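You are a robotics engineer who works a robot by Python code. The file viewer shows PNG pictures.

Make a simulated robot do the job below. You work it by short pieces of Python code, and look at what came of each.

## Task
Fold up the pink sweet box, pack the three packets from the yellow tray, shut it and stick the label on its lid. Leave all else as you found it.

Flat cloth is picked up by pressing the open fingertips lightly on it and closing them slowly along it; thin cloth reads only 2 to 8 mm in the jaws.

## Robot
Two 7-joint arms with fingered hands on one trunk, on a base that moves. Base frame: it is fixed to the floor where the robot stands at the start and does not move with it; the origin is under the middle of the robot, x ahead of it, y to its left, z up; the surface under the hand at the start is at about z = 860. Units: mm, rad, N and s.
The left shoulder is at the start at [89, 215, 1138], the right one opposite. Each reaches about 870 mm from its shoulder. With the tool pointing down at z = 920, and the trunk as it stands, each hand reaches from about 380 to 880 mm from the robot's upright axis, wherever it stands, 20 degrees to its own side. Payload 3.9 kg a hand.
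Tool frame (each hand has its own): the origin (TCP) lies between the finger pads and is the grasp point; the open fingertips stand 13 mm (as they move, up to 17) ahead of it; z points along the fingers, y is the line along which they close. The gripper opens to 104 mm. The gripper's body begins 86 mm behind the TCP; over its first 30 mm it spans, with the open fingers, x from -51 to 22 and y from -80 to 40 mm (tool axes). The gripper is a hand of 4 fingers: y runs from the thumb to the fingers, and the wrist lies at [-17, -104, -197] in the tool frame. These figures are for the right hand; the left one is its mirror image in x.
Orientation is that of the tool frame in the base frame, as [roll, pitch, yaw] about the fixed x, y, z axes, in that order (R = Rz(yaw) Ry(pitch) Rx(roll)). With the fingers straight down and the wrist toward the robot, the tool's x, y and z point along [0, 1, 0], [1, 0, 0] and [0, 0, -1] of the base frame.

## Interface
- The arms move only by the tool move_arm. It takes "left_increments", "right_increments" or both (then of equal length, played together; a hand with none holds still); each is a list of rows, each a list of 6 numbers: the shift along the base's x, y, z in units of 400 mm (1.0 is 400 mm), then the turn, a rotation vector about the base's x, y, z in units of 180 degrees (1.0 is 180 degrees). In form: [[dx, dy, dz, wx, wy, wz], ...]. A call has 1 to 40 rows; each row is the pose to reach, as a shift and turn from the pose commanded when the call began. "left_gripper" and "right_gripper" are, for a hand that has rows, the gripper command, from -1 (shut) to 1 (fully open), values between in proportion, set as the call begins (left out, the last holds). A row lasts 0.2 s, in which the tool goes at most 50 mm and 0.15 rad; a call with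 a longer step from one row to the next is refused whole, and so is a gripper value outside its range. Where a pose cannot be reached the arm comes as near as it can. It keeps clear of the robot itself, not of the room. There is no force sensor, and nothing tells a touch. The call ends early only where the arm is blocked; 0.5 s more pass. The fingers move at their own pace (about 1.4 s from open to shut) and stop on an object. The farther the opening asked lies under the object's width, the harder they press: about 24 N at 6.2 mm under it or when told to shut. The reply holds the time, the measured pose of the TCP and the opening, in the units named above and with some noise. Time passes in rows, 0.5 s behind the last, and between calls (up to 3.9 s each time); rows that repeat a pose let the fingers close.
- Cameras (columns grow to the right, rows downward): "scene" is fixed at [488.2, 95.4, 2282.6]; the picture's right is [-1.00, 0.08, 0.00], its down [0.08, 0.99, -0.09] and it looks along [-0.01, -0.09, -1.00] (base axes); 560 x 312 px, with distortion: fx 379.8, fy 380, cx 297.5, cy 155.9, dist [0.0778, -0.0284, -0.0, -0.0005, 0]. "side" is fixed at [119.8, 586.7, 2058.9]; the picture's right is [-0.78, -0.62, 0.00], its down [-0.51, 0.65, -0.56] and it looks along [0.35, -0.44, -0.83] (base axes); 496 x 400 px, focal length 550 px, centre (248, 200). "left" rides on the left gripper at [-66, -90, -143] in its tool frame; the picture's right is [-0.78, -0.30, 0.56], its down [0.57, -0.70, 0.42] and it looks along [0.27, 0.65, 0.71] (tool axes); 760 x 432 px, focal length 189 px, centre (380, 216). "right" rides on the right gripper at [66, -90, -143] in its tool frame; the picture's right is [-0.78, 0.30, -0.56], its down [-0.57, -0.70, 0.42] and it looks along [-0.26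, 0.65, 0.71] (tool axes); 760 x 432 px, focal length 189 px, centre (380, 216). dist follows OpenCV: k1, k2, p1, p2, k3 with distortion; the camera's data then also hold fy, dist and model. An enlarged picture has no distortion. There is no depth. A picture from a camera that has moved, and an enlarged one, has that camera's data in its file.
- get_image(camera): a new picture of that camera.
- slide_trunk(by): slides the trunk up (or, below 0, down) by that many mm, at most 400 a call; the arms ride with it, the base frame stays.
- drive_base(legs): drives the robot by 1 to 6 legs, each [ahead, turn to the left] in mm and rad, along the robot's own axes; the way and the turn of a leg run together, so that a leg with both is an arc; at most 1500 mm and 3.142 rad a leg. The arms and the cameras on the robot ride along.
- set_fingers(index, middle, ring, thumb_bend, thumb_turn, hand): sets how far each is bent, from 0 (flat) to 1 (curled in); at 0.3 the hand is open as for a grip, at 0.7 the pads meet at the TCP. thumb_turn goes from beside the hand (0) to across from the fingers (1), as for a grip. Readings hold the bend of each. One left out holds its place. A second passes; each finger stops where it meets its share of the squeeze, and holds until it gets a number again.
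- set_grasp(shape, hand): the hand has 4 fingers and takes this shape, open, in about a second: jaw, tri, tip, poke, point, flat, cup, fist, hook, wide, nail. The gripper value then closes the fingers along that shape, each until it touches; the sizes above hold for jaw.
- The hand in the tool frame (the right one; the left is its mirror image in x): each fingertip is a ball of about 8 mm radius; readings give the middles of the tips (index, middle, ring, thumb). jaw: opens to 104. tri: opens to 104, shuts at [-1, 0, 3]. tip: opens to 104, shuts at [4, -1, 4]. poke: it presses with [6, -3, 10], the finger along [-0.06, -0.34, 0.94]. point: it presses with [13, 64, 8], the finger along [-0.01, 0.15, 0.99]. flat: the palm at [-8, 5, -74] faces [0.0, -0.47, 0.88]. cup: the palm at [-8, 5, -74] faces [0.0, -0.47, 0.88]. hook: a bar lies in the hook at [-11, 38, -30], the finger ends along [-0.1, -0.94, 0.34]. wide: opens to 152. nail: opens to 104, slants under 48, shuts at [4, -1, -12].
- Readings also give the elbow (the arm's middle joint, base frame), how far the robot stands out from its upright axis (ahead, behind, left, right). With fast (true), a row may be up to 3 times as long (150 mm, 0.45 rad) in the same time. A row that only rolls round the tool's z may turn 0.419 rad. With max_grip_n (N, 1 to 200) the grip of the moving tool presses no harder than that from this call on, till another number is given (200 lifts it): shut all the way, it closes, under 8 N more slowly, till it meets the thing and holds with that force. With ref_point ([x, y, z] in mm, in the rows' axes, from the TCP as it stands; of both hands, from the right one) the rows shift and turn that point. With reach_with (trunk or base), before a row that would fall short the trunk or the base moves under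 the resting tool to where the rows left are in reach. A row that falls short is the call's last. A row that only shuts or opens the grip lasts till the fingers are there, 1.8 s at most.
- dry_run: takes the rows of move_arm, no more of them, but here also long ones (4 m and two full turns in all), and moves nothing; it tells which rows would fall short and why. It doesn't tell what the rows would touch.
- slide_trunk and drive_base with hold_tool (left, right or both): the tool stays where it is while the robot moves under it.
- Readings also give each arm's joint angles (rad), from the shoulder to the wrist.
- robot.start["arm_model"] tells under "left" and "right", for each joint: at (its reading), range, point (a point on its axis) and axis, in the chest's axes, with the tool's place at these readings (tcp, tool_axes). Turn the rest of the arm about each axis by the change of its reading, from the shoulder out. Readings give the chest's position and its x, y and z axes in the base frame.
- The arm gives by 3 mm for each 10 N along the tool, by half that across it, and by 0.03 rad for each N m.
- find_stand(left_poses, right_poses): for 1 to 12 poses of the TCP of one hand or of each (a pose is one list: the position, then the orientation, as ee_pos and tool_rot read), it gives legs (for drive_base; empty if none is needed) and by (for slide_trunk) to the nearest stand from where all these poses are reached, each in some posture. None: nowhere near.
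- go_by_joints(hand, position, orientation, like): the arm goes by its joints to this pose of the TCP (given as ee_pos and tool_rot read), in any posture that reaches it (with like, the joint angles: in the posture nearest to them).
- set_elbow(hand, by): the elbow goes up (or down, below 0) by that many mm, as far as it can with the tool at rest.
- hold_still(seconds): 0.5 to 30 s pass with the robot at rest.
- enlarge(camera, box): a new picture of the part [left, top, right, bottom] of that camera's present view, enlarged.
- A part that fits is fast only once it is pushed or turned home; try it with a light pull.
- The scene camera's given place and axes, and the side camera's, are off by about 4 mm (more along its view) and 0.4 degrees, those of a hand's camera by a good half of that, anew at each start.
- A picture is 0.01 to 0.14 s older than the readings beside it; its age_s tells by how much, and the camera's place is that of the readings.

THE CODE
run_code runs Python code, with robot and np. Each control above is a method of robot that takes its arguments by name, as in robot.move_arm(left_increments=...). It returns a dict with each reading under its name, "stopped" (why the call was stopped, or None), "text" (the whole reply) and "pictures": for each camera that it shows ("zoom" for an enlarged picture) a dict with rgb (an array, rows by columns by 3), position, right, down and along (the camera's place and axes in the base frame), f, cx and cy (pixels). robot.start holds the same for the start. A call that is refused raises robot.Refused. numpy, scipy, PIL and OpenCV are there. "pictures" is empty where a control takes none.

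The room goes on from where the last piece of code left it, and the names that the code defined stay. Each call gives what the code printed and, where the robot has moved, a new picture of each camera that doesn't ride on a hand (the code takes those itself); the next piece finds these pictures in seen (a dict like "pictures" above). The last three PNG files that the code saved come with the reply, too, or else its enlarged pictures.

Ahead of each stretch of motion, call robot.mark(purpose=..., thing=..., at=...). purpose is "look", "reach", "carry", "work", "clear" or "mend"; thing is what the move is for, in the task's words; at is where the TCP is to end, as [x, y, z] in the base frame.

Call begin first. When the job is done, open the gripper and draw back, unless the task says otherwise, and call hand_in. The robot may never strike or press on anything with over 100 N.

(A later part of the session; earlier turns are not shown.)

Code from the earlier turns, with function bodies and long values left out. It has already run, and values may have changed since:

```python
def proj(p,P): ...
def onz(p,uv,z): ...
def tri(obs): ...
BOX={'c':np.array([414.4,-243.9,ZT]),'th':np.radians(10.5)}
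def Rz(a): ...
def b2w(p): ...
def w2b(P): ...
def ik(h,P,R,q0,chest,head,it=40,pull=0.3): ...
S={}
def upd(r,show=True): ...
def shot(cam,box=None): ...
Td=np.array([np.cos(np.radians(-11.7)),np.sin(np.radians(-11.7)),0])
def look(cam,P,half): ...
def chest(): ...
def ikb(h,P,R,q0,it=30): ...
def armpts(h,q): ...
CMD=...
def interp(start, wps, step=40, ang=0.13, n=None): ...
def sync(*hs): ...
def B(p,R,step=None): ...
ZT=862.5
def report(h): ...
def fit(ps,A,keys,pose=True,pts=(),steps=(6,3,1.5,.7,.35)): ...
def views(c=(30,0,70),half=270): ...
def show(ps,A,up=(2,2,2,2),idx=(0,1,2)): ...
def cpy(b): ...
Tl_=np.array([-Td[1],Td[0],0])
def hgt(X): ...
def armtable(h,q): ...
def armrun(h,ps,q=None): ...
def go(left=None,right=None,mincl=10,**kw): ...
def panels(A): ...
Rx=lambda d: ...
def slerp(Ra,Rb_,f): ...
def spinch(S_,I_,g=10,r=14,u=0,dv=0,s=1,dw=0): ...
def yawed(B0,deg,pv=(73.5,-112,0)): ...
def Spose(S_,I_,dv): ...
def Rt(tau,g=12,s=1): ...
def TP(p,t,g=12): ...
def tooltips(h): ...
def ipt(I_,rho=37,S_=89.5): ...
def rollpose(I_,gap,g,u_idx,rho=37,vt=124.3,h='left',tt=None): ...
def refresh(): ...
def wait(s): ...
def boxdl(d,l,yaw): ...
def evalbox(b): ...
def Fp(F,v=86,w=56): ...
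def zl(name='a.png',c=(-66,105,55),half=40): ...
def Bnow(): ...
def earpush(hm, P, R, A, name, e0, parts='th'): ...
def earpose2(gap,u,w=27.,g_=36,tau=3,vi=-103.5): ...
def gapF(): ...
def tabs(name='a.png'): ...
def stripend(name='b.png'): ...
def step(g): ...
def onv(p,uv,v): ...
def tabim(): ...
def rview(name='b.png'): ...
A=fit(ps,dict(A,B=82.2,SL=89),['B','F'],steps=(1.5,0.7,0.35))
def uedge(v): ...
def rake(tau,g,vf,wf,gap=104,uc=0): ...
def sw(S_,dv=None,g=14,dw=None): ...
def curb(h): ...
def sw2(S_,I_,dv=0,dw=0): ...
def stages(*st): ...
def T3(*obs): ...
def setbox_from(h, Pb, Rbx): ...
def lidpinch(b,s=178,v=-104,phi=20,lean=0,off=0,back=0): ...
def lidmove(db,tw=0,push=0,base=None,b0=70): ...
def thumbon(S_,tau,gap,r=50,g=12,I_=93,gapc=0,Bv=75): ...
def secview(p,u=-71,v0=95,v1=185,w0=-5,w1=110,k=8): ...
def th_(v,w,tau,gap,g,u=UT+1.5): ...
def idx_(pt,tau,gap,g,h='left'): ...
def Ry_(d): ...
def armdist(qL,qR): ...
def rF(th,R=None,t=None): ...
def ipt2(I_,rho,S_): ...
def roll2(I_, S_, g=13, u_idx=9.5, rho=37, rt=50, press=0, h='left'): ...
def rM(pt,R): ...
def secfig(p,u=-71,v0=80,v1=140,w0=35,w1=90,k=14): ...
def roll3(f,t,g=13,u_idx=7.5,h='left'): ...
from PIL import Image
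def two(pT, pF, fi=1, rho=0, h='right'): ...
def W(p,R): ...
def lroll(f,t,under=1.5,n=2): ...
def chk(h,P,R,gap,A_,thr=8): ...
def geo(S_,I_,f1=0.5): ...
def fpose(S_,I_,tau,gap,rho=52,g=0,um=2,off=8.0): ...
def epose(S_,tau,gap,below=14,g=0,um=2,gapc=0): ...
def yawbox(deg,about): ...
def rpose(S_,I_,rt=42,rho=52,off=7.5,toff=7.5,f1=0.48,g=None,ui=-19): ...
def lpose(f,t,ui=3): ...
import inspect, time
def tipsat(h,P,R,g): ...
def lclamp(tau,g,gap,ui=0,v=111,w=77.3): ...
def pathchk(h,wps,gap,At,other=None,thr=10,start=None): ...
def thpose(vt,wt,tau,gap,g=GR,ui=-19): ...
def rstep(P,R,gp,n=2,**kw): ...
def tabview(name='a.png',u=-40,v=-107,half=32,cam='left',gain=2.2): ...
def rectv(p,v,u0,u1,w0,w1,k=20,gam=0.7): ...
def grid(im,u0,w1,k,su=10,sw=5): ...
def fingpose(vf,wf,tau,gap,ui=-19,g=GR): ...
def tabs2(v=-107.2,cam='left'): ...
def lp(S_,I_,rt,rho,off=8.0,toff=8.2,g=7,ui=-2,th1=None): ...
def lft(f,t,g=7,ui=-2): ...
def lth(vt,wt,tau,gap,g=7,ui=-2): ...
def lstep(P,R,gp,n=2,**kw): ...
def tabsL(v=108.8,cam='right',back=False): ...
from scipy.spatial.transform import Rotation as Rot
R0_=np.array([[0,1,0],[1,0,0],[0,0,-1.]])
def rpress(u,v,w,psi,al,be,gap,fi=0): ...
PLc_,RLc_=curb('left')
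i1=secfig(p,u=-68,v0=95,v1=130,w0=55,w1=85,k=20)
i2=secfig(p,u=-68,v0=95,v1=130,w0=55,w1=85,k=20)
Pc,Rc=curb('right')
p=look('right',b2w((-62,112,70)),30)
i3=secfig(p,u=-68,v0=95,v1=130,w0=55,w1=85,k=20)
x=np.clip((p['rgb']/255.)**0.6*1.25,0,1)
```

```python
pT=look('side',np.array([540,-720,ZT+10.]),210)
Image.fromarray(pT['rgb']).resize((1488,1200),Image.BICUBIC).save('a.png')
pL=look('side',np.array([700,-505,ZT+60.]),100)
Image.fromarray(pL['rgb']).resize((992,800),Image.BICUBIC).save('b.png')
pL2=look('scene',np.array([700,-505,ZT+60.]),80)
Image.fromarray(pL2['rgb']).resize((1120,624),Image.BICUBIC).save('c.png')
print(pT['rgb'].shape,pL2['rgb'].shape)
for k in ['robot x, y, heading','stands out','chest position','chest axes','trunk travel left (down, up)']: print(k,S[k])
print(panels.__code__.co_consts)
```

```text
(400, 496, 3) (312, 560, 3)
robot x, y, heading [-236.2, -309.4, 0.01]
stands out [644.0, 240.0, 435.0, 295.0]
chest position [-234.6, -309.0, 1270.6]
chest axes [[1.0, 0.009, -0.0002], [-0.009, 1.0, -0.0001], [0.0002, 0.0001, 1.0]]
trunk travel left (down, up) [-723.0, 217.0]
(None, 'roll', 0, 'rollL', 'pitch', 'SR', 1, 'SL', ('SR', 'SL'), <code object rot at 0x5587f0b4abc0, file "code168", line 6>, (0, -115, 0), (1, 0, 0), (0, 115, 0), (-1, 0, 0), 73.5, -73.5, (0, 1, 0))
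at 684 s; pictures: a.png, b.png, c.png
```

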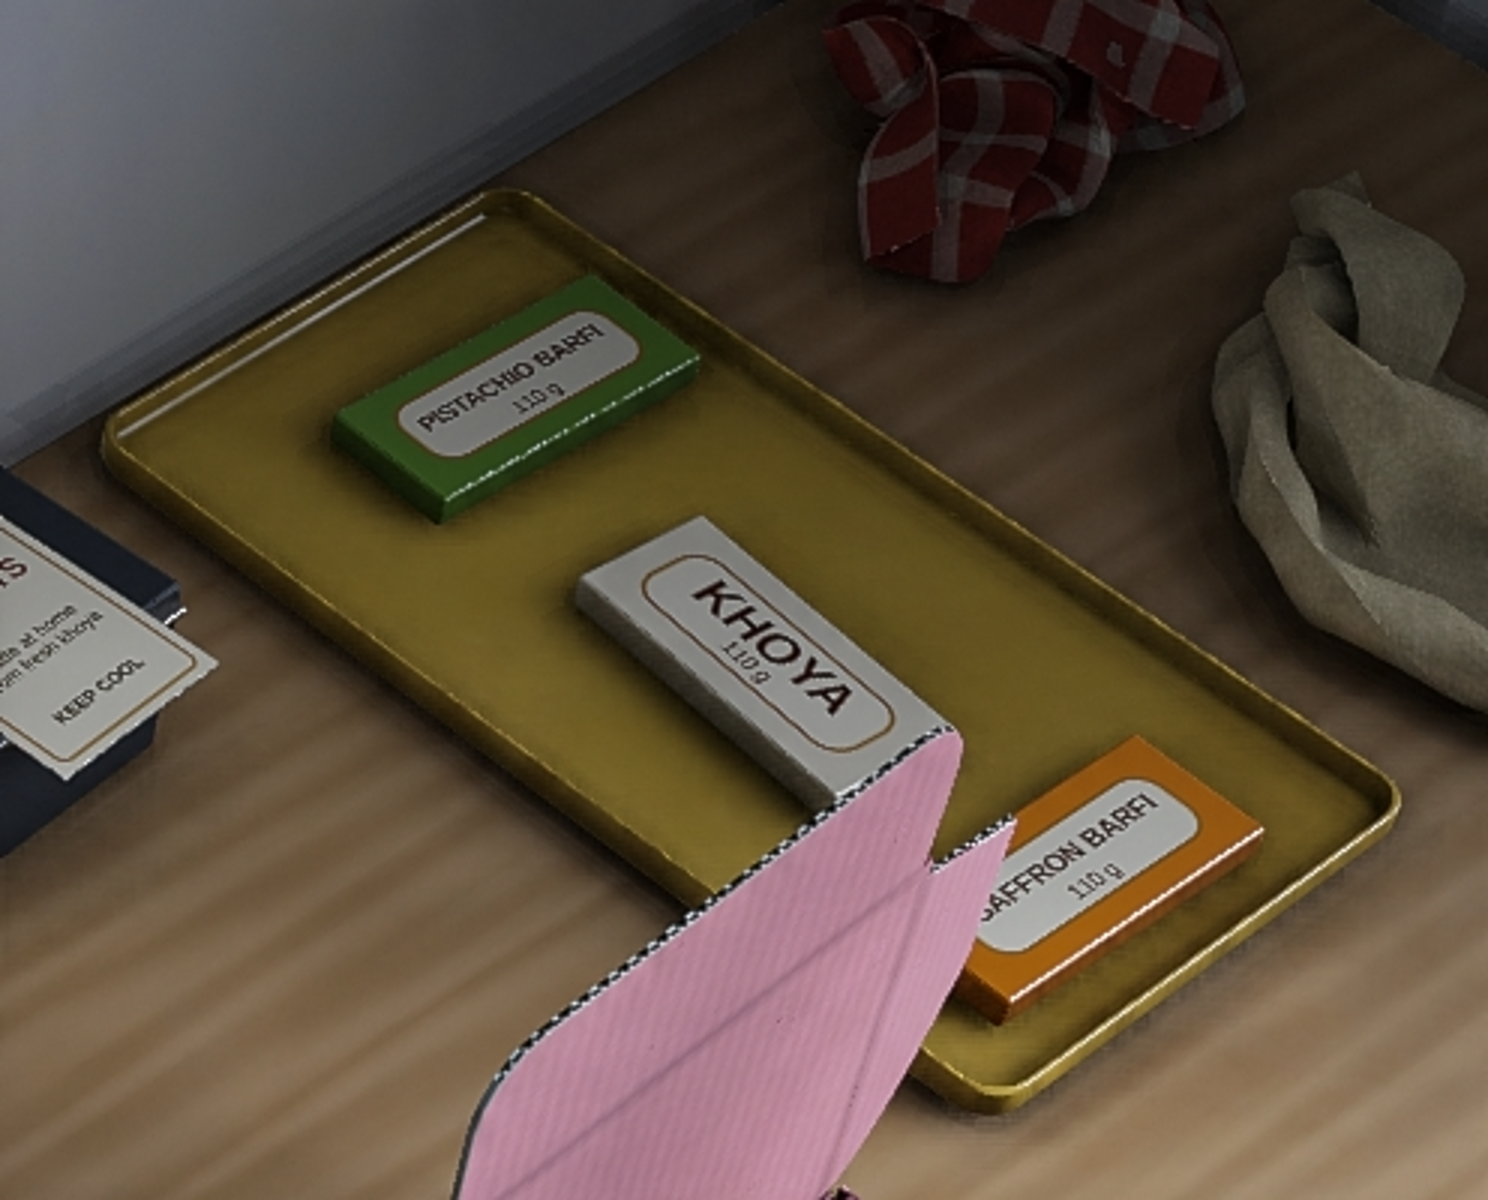

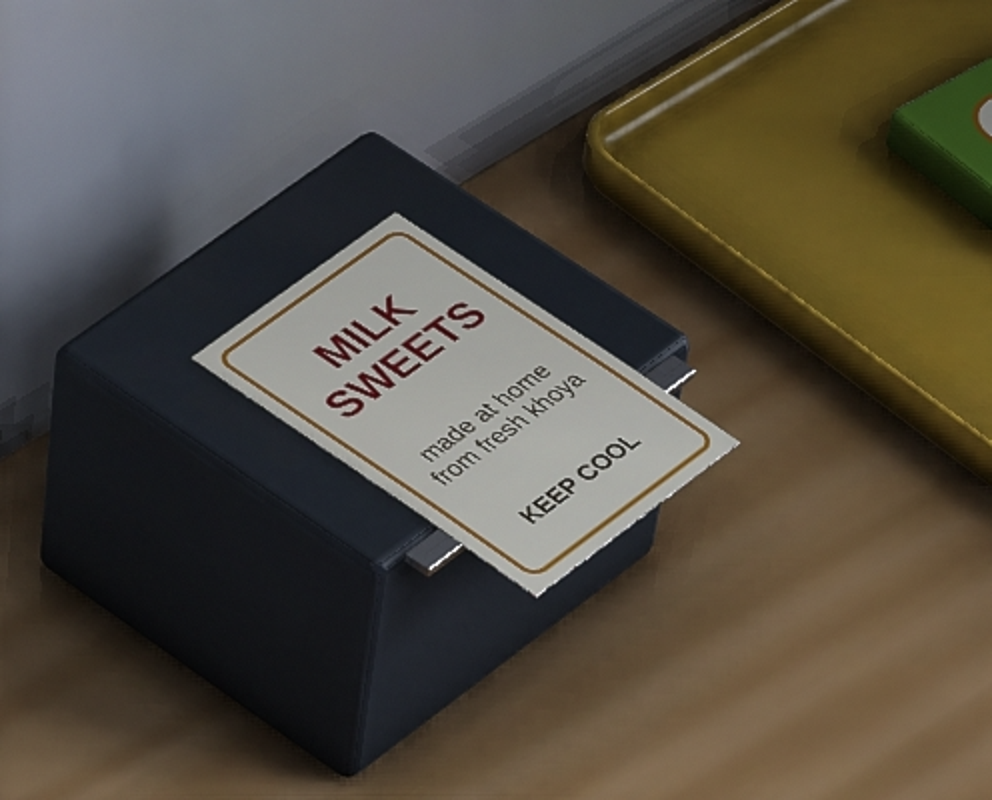

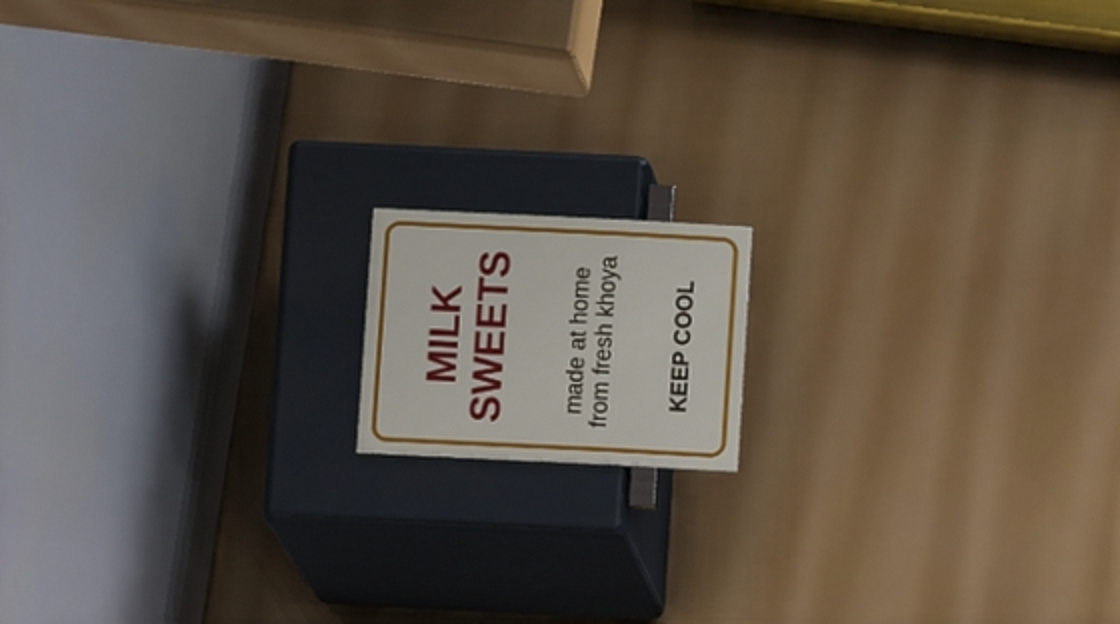

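```python
def rect4(pts):
    pts=np.array(pts); c=pts.mean(0); e=[pts[(i+1)%4]-pts[i] for i in range(4)]
    L=[np.linalg.norm(x[:2]) for x in e]
    i=int(np.argmax(L)); d=e[i]-e[(i+2)%4]
    return c.round(1),np.round(L,1),round(np.degrees(np.arctan2(d[1],d[0])),1)
zt=ZT+3+17
g=[onz(pT,np.array(uv)/3,zt) for uv in [(334,415),(592,274),(700,355),(443,501)]]
print('green',rect4(g), 'bottom', onz(pT,np.array((440,523))/3,ZT+3).round(1), np.round(g[3],1))
w_=[onz(pT,np.array(uv)/3,zt) for uv in [(579,578),(701,514),(957,733),(833,803)]]
print('white',rect4(w_), onz(pT,np.array((576,603))/3,ZT+3).round(1), np.round(w_[0],1))
o_=[onz(pT,np.array(uv)/3,zt) for uv in [(1138,734),(1266,829),(1010,1000)]]
o_.append(o_[0]+o_[2]-o_[1]); print('orange',rect4(o_), onz(pT,np.array((1003,1024))/3,ZT+3).round(1), np.round(o_[2],1))
tr=[onz(pT,np.array(uv)/3,ZT+14) for uv in [(92,432),(505,180),(1412,795),(998,1098)]]
print('tray',rect4(tr),[np.round([x[:2]@Td[:2],x[:2]@Tl_[:2]]) for x in tr])
LB=[]
for a,b in [((191,357),(356,452)),((396,212),(373,208)),((740,443),(753,227)),((537,598),(737,471))]:
    X,e=tri([(pL,np.array(a)/2),(pL2,np.array(b)/2)]); LB.append(X); print(X.round(1),e)
print(rect4(LB))
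for a,b in [((58,352),(266,515)),((372,131),(292,141)),((688,337),(646,157)),((380,565),(618,527)),((350,777),(663,615)),((428,574),(656,508)),((696,371),(676,186))]:
    X,e=tri([(pL,np.array(a)/2),(pL2,np.array(b)/2)]); print(X.round(1),e)
```

```text
green (array([ 656.4, -757.6,  882.5]), array([128.5,  55.2, 128.2,  56. ]), np.float64(-104.8)) bottom [ 648.2 -696.4  865.5] [ 645.7 -688.4  882.5]
white (array([ 518.3, -691.1,  882.5]), array([ 57.5, 129.2,  58. , 129.5]), np.float64(-18.6)) [ 589.2 -691.   865.5] [ 588.1 -684.3  882.5]
orange (array([ 388.4, -667.8,  882.5]), array([ 56. , 126.4,  56. , 126.4]), np.float64(76.0)) [ 377.1 -605.6  865.5] [ 376.6 -599.5  882.5]
tray (array([ 541.2, -711.7,  876.5]), array([217.1, 415.7, 214.1, 413.6]), np.float64(168.2)) [array([ 881., -479.]), array([ 882., -696.]), array([ 466., -694.]), array([ 468., -480.])]
[ 763.5 -461.1  933.4] [0.22 0.22]
[ 753.6 -536.7  933.3] [0.13 0.13]
[ 639.8 -521.7  932.4] [0.25 0.25]
[ 649.9 -446.7  931.3] [0.06 0.06]
(array([ 701.7, -491.5,  932.6]), array([ 76.3, 114.7,  75.7, 114.5]), np.float64(172.6))
[ 792.5 -445.1  929.9] [0.37 0.37]
[ 777.4 -561.1  930.3] [0.23 0.23]
[ 670.9 -546.5  931.5] [0.51 0.51]
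[ 686.7 -432.7  930.6] [0.14 0.14]
[ 685.3 -430.3  859.9] [0.3 0.3]
[ 675.2 -437.2  931.3] [0.27 0.27]
[ 662.2 -536.3  932.6] [0.35 0.35]
at 684 s; pictures: none, as the robot has not moved
```

```python
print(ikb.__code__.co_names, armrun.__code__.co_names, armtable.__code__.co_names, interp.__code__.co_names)
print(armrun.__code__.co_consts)
am=robot.start['arm_model']
for h in ('left','right'):
    print(h,[np.round(j['range'],2).tolist() for j in (am[h]['joints'] if 'joints' in am[h] else [])] if 'joints' in am[h] else am[h].keys())
print(S['left_joint angles'],S['right_joint angles'])
print(B(np.array([0,0,0.]),np.eye(3)))
```

```text
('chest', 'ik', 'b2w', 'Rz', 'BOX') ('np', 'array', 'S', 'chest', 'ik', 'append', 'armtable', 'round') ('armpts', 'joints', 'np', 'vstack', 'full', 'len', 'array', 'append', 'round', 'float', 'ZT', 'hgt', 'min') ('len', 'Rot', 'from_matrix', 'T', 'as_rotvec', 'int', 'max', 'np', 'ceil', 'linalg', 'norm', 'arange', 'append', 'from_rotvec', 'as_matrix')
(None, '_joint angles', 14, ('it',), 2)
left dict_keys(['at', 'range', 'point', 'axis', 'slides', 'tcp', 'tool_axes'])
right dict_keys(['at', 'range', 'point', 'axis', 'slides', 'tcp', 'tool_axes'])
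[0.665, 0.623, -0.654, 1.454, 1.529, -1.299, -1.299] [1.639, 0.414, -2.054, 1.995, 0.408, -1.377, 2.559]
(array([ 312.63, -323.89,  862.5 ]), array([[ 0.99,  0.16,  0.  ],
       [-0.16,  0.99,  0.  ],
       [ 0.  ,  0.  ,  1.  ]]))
at 684 s; pictures: none, as the robot has not moved
```

```python
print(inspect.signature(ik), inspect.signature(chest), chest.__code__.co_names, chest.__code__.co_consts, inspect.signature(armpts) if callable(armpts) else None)
print(np.round(am['right']['range'],2).tolist())
print(np.round(am['left']['range'],2).tolist())
print(np.round(am['right']['point'],0).tolist(), am['right']['at'])
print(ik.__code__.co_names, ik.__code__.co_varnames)
```

```text
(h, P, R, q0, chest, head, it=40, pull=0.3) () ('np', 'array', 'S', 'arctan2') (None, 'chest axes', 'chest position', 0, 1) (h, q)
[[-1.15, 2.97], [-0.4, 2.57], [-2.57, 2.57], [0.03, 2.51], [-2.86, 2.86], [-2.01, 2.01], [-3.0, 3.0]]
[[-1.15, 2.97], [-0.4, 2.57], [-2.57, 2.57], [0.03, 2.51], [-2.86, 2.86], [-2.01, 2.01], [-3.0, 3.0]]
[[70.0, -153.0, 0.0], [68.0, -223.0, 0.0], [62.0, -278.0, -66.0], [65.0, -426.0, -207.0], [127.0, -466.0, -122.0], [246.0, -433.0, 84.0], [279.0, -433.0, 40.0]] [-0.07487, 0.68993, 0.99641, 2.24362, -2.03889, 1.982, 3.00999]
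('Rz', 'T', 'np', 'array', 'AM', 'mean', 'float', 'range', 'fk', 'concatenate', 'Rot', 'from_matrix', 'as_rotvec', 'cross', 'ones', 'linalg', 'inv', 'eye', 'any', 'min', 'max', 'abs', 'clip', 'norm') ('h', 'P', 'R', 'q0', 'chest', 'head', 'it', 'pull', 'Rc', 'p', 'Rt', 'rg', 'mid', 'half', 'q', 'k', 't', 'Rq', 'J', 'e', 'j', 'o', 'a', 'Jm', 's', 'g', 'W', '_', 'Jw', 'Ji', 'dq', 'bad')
at 684 s; pictures: none, as the robot has not moved
```

```python
Rzd=lambda a: Rot.from_euler('z',a,degrees=True).as_matrix()
Ryd=lambda a: Rot.from_euler('y',a,degrees=True).as_matrix()
Rxd=lambda a: Rot.from_euler('x',a,degrees=True).as_matrix()
Td3=np.array([Td[0],Td[1],0.]); Tl3=np.array([Tl_[0],Tl_[1],0.])
def dl(d,l,z=0): return d*Td3+l*Tl3+np.array([0,0,z])
print(ik('right',CMD['right'][0],CMD['right'][1],np.array(S['right_joint angles']),*chest()))
RG=np.array(am['right']['range'])
seeds=[np.array(x) for x in ([0.8,0.7,-0.8,1.5,0,0.5,0.5],[1.1,1.1,-1.6,1.5,-0.7,0.6,1.8],[0.5,0.4,-0.5,1.5,-1.5,-1.2,1.3],[0.8,0.6,-0.6,1.3,1.5,-1.2,-1.3],[0.6,0.3,-0.3,1.2,0,-0.8,0])]
def best(h,P,R,ch,hd):
    bb=(-9,None,None)
    for s in seeds:
        x=ik(h,P,R,s,ch,hd,it=40)
        q=x[0]; e=x[1:]
        m=float(np.min(np.minimum(q-RG[:,0],RG[:,1]-q)))
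        if e[0]>2 or e[1]>0.02: m=-e[0]/100-0.01
        if m>bb[0]: bb=(m,q,e)
    return bb
print(best('right',np.array([400,-660,880.]),Rzd(-14)@R0_,*chest()))
```

```text
(array([ 1.07,  0.48, -1.63,  1.94,  0.06, -1.54,  2.06]), np.float64(3.916632886545639e-13), np.float64(0.4712410826959892), array([ 109.05, -588.61, 1152.92]))
(np.float64(-0.010000000000002063), array([ 0.29,  0.68, -0.34,  1.57,  0.34, -1.1 ,  0.69]), (np.float64(2.0633721554423288e-13), np.float64(0.9099590724516227), array([ -51.09, -697.67, 1058.18])))
at 684 s; pictures: none, as the robot has not moved
```

```python
def best(h,P,R,ch,hd,sd=None):
    bb=(-9,None,None)
    for s in (sd or seeds):
        q,e,m,el=ik(h,P,R,s,ch,hd,it=30)
        m=float(np.min(np.minimum(q-RG[:,0],RG[:,1]-q)))
        if e>1: m=-e/100
        if m>bb[0]: bb=(m,q,el)
    return bb
PK={'green':(np.array([654.,-751,ZT+17]),-14.8),'white':(np.array([516.,-685,ZT+17]),71.4),'orange':(np.array([387.,-661,ZT+17]),-14.0)}
def Rside(s,psi,pitch=0):
    # s=+1 left hand, -1 right hand; fingers outside, thumb inside; box axes
    z=np.array([np.sin(np.radians(psi)),-s*np.cos(np.radians(psi)),0]); y=np.array([np.cos(np.radians(psi)),s*np.sin(np.radians(psi)),0])
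    return Ryd(pitch)@np.c_[np.cross(y,z),y,z]
def evalstand(bd,bl,hd,xd,xl,zc=1271,yawb=-11.7):
    ch=dl(bd,bl,zc); H=np.radians(hd); c=dl(xd,xl,ZT); Rb_=Rzd(yawb)
    o={}
    for k,(P,a) in PK.items(): o[k]=best('right',P,Rzd(a)@R0_,ch,H,seeds[:3])[0]
    o['A']=best('right',c+Rb_@[2,45,17],Rb_@Rzd(90)@R0_,ch,H,seeds[:3])[0]
    o['B']=best('right',c+Rb_@[2,-45,17],Rb_@Rzd(90)@R0_,ch,H,seeds[:3])[0]
    o['C']=best('right',c+Rb_@[0,0,40],Rb_@R0_,ch,H,seeds[:3])[0]
    o['Cup']=best('right',c+Rb_@[0,0,130],Rb_@R0_,ch,H,seeds[:3])[0]
    for s,h in ((1,'left'),(-1,'right')):
        o['w0'+h[0]]=best(h,c+Rb_@[70,s*140,150],Rb_@Rside(s,60,20),ch,H)[0]
        o['w1'+h[0]]=best(h,c+Rb_@[-50,s*85,115],Rb_@Rside(s,60,20),ch,H)[0]
    o['lab']=best('right',np.array([655,-486,932.]),Rzd(-7.4)@Ryd(-45)@R0_,ch,H,seeds[:3])[0]
    o['labp']=best('right',c+Rb_@[-45,0,90],Rb_@Ryd(-45)@R0_,ch,H,seeds[:3])[0]
    return {k:round(v,2) for k,v in o.items()}
t0=time.time()
for bd,bl,hd,xd,xl in [(-20,-355,-11.7,560,-255),(-20,-355,0,560,-255),(-40,-355,-11.7,540,-255),(-20,-420,-11.7,560,-255),(-60,-355,-11.7,540,-255)]:
    print((bd,bl,hd,xd,xl),evalstand(bd,bl,hd,xd,xl))
print(time.time()-t0, BOX['c']@Td3, BOX['c']@Tl3, np.array([-236.2,-309.4,0])@Td3,np.array([-236.2,-309.4,0])@Tl3)
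```

```text
(-20, -355, -11.7, 560, -255) {'green': np.float64(-0.3), 'white': 0.52, 'orange': 0.55, 'A': 0.61, 'B': 0.91, 'C': 0.58, 'Cup': 0.5, 'w0l': 0.5, 'w1l': 0.41, 'w0r': 0.32, 'w1r': 0.31, 'lab': 0.73, 'labp': 0.46}
(-20, -355, 0, 560, -255) {'green': 0.84, 'white': 0.84, 'orange': 0.41, 'A': 0.99, 'B': 0.95, 'C': 0.65, 'Cup': 0.59, 'w0l': 0.49, 'w1l': 0.41, 'w0r': 0.34, 'w1r': 0.31, 'lab': 0.96, 'labp': 0.55}
(-40, -355, -11.7, 540, -255) {'green': np.float64(-0.56), 'white': np.float64(-0.04), 'orange': 0.62, 'A': 0.61, 'B': 0.91, 'C': 0.58, 'Cup': 0.5, 'w0l': 0.5, 'w1l': 0.41, 'w0r': 0.32, 'w1r': 0.31, 'lab': 0.67, 'labp': 0.46}
(-20, -420, -11.7, 560, -255) {'green': np.float64(-0.25), 'white': 0.55, 'orange': 0.58, 'A': 0.3, 'B': 0.7, 'C': 0.5, 'Cup': 0.45, 'w0l': 0.61, 'w1l': 0.4, 'w0r': 0.27, 'w1r': 0.22, 'lab': 0.54, 'labp': 0.42}
(-60, -355, -11.7, 540, -255) {'green': np.float64(-0.87), 'white': np.float64(-0.29), 'orange': 0.69, 'A': 0.53, 'B': 0.85, 'C': 0.58, 'Cup': 0.47, 'w0l': 0.5, 'w1l': 0.41, 'w0r': 0.31, 'w1r': 0.3, 'lab': 0.57, 'labp': 0.48}
5.6436567306518555 371.81335821329014 -253.759681855326 -168.5500386855561 -350.86989676958257
at 684 s; pictures: none, as the robot has not moved
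```

```python
for bd,bl,hd,xd,xl,zc in [(-20,-320,0.5,521,-223,1271),(-20,-320,0.5,555,-225,1271),(-20,-320,0.5,555,-225,1200),(-20,-320,0.5,555,-250,1230),(-10,-318,0.5,560,-240,1271)]:
    print((bd,bl,hd,xd,xl,zc),evalstand(bd,bl,hd,xd,xl,zc,yawb=-7))
ps=views(half=420,c=(-150,0,-200))
Image.fromarray(ps[1]['rgb']).resize((1120,624)).save('a.png')
sc=shot('scene'); Image.fromarray(sc['rgb']).resize((1680,936)).save('b.png')
```

```text
(-20, -320, 0.5, 521, -223, 1271) {'green': 0.82, 'white': 0.8, 'orange': 0.4, 'A': 0.95, 'B': 0.94, 'C': 0.61, 'Cup': 0.45, 'w0l': 0.44, 'w1l': 0.38, 'w0r': 0.37, 'w1r': 0.35, 'lab': 0.98, 'labp': 0.63}
(-20, -320, 0.5, 555, -225, 1271) {'green': 0.82, 'white': 0.8, 'orange': 0.4, 'A': 1.02, 'B': 0.98, 'C': 0.65, 'Cup': 0.55, 'w0l': 0.43, 'w1l': 0.36, 'w0r': 0.37, 'w1r': 0.34, 'lab': 0.98, 'labp': 0.63}
(-20, -320, 0.5, 555, -225, 1200) {'green': 1.03, 'white': 0.93, 'orange': 0.27, 'A': 0.98, 'B': 0.96, 'C': 0.58, 'Cup': 0.48, 'w0l': 0.54, 'w1l': 0.41, 'w0r': 0.45, 'w1r': 0.39, 'lab': 1.0, 'labp': 0.58}
(-20, -320, 0.5, 555, -250, 1230) {'green': 0.96, 'white': 0.89, 'orange': 0.32, 'A': 0.97, 'B': 0.98, 'C': 0.57, 'Cup': 0.45, 'w0l': 0.46, 'w1l': 0.4, 'w0r': 0.43, 'w1r': 0.37, 'lab': 1.0, 'labp': 0.61}
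(-10, -318, 0.5, 560, -240, 1271) {'green': 0.91, 'white': 0.86, 'orange': 0.37, 'A': 1.05, 'B': 0.98, 'C': 0.65, 'Cup': 0.49, 'w0l': 0.41, 'w1l': 0.35, 'w0r': 0.38, 'w1r': 0.35, 'lab': 0.99, 'labp': 0.67}
at 684 s; pictures: a.png, b.png
```

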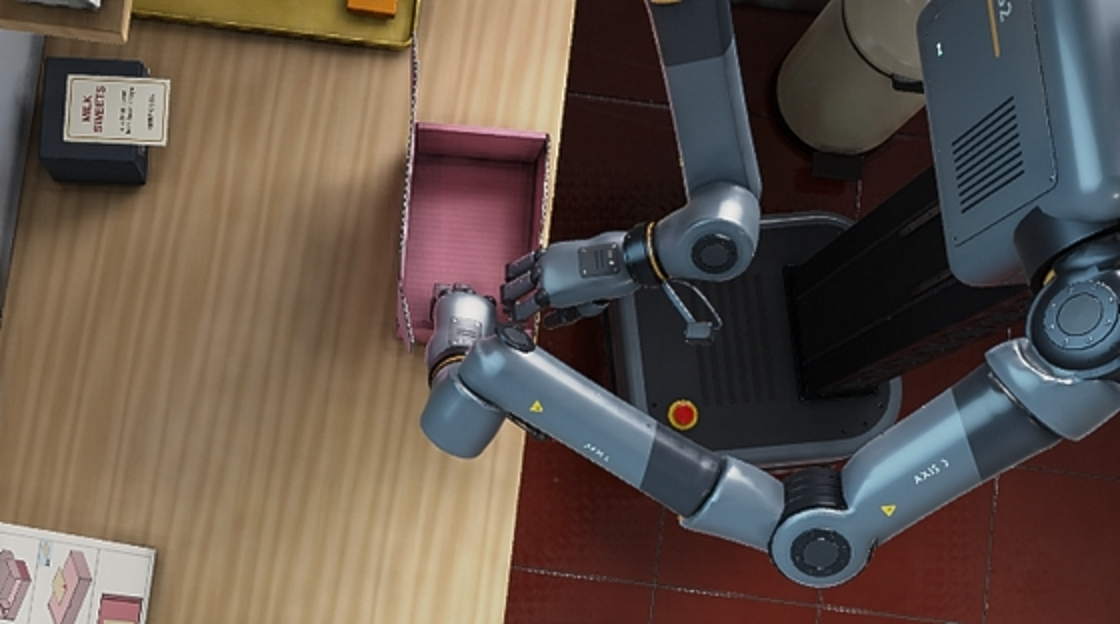

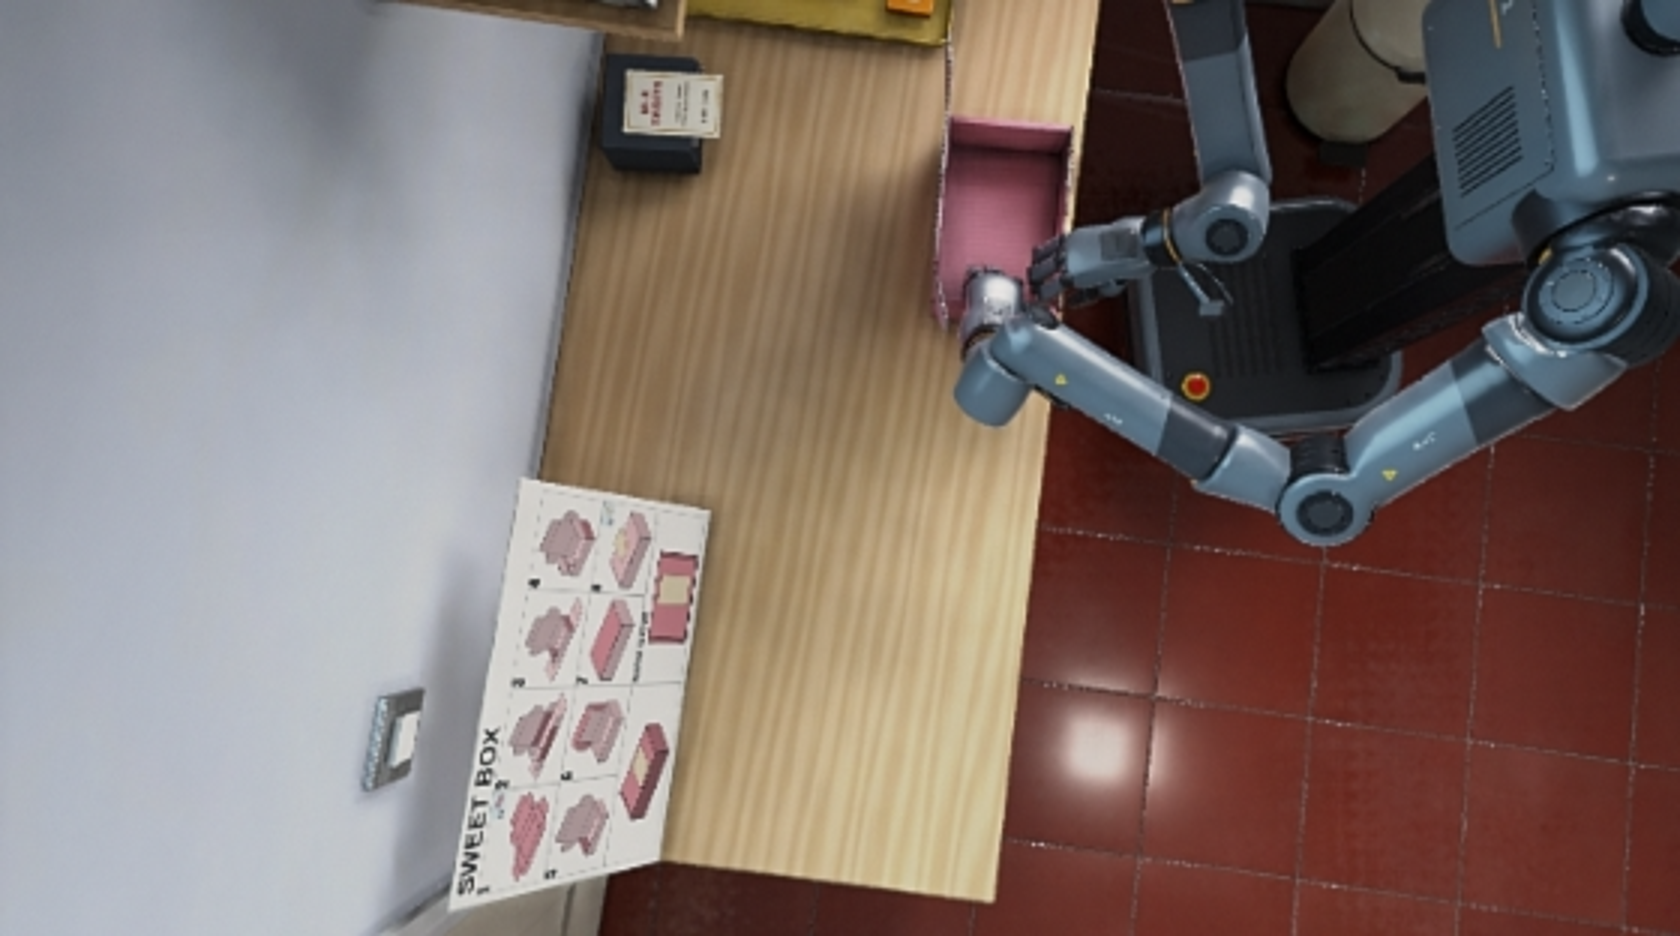

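```python
PLc_,RLc_=curb('left'); Pc,Rc=curb('right')
Pg=np.array([5.5,114.0,56.]); Rg=Rzd(-2)@Rt(2,6,1)
print(PLc_,RLc_.round(2))
robot.mark(purpose='reach',thing='pink sweet box, left wall',at=b2w(Pg).round().tolist())
go(left=[B(Pg,Rg,14)],right=[B(Pc+[-8,-25,22],Rc,14),B(Pc+[-10,-60,35],Rc,25)])
go(left=[B(Pg,Rg)],lg=0,max_grip_n=12,hold=2)
sv=cpy(BOX)
ps=views()
r=fit(ps,A,['F','B'],pose=True)
show(ps,r,idx=(1,3))
report('left')
```

```text
[  4.62 112.91  21.  ] [[ 0.99 -0.09  0.12]
 [-0.08 -0.99 -0.08]
 [ 0.12  0.07 -0.99]]
left arm over table 146 margin 0.72
right arm over table 353 margin 0.31
t 685.7 rows 5
left tcp [  3.4 114.2  55.2] err [-2.1  0.2 -0.8] [-0.1  0.   0.1] gap 21.4 tips [[-4.3, 95.5, 50.8], [14.2, 95.3, 53.7], [34.3, 93.9, 57.4], [4.1, 134.0, 52.4]] q [ 0.68  0.67 -0.64  1.57  1.5  -1.32 -1.14]
right tcp [-83.2  42.7 116.8] err [-1.6 -0.3 -2.2] [-0.  0.  0.] gap 20.4 tips [[-65.6, 51.0, 119.4], [-63.1, 33.1, 116.9], [-62.7, 12.8, 117.1], [-100.7, 42.0, 108.5]] q [ 1.7   0.64 -2.1   2.25  0.34 -1.41  2.56]
left arm over table 173 margin 0.7
t 687.3 rows 3
left tcp [  3.4 113.9  55.1] err [-2.1 -0.1 -0.9] [-0.1  0.   0. ] gap 5.0 tips [[-4.7, 103.1, 50.6], [13.5, 103.6, 53.3], [33.1, 104.4, 57.6], [4.7, 124.8, 51.8]] q [ 0.68  0.67 -0.64  1.57  1.5  -1.32 -1.14]
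{'B': 89.0, 'lid': -1, 'wL': 12, 'wR': 2.0, 'tuck': 0, 'SL': 90, 'SR': 90, 'F': 88.8, 'eFL': 88, 'eFR': 88, 'eBR': 88, 'eBL': 88, 'IL': 180, 'roll': 0, 'pitch': 0.0, 'IR': 180, 'rollL': 0} shift [7.2 0.2 0. ] dth 3.09 edge u -97.0
left tcp [  2.3 113.8  55.1] err [-2.1  0.  -0.9] [-0.1  0.   0. ] gap 5.0 tips [[-6.3, 103.4, 50.6], [11.9, 102.9, 53.3], [31.5, 102.6, 57.6], [4.2, 124.5, 51.8]] q [ 0.68  0.67 -0.64  1.57  1.5  -1.32 -1.14]
at 687 s; pictures: scene, side, a.png, b.png
```

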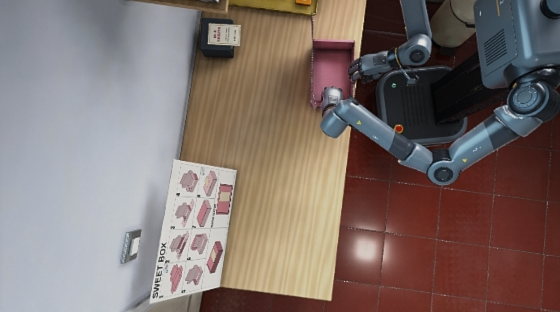

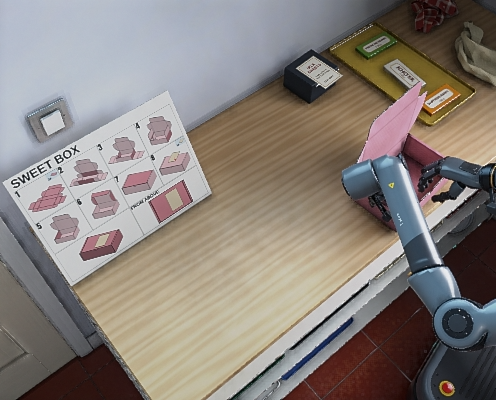

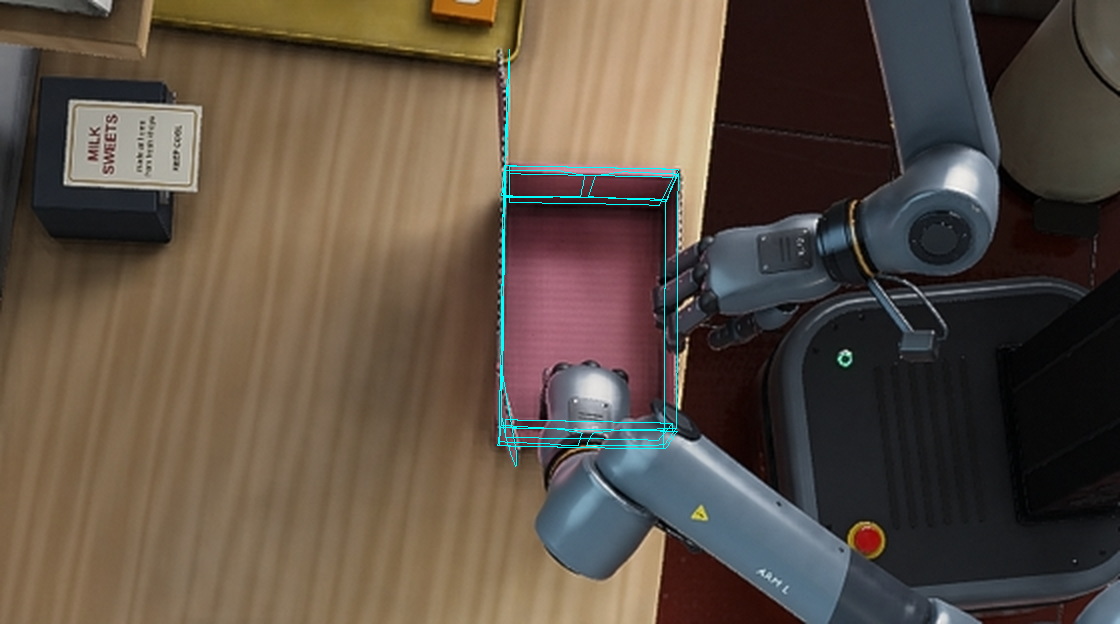

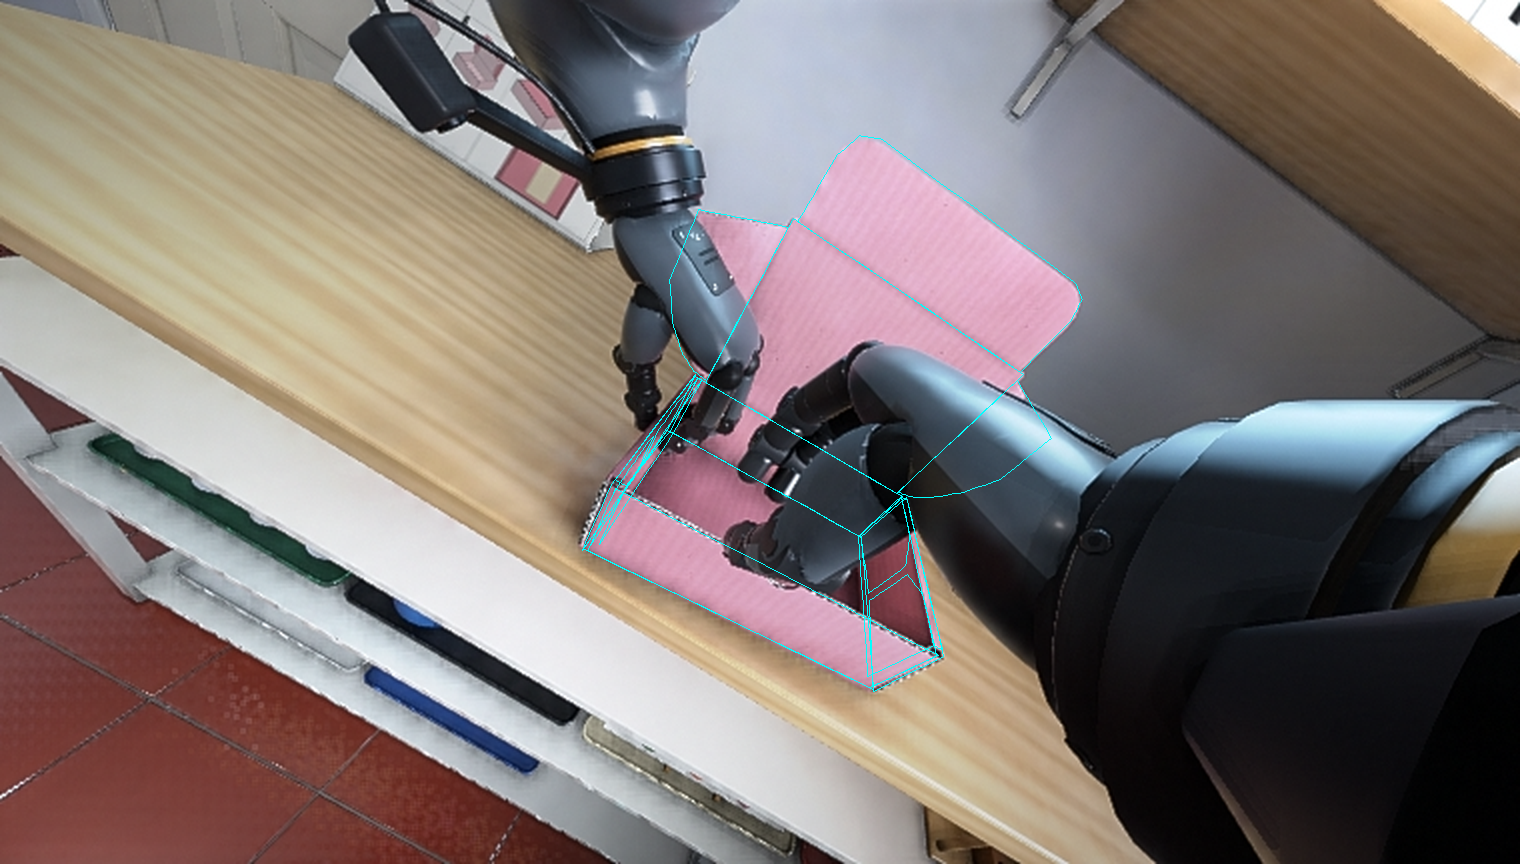

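```python
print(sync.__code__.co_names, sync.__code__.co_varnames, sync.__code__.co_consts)
b0=np.array(S['robot x, y, heading']); ch0=np.array(S['chest position']); hd0=chest()[1]
robot.mark(purpose='carry',thing='pink sweet box',at=(np.array(S['left_ee_pos'])+[150,1,0]).round().tolist())
r=robot.drive_base(legs=[[150,0]]); upd(r,False)
print(r['stopped'],S['robot x, y, heading'],S['chest position'],chest()[1])
ch1=np.array(S['chest position']); hd1=chest()[1]
dR=Rz(hd1-hd0)
for h in CMD:
    P_,R_=CMD[h]; CMD[h]=(ch1+dR@(P_-ch0),dR@R_)
BOX['c']=ch1+dR@(BOX['c']-ch0); BOX['c'][2]=ZT; BOX['th']+=hd1-hd0
ps=views()
r=fit(ps,A,['F','B'],pose=True)
show(ps,r,idx=(0,1,3))
report('left');report('right'); print(BOX)
```

```text
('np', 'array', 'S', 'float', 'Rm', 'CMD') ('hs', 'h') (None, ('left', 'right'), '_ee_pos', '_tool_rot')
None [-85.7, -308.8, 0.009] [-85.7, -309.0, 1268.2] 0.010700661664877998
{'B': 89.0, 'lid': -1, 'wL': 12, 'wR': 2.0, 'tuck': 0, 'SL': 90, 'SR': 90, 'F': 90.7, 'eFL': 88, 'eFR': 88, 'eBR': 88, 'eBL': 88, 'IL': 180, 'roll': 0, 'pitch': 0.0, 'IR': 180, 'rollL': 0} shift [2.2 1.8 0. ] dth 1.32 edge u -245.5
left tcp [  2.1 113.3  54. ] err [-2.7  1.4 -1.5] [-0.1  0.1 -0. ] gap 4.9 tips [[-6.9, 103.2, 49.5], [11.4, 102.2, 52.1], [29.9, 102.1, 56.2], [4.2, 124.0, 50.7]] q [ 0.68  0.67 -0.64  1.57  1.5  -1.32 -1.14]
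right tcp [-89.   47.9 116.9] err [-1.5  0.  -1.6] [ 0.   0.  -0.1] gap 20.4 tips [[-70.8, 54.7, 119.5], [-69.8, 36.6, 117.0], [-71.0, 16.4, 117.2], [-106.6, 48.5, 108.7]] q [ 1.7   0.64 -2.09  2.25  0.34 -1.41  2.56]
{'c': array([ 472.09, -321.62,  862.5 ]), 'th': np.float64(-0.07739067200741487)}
at 689 s; pictures: scene, side, a.png, b.png, c.png
```

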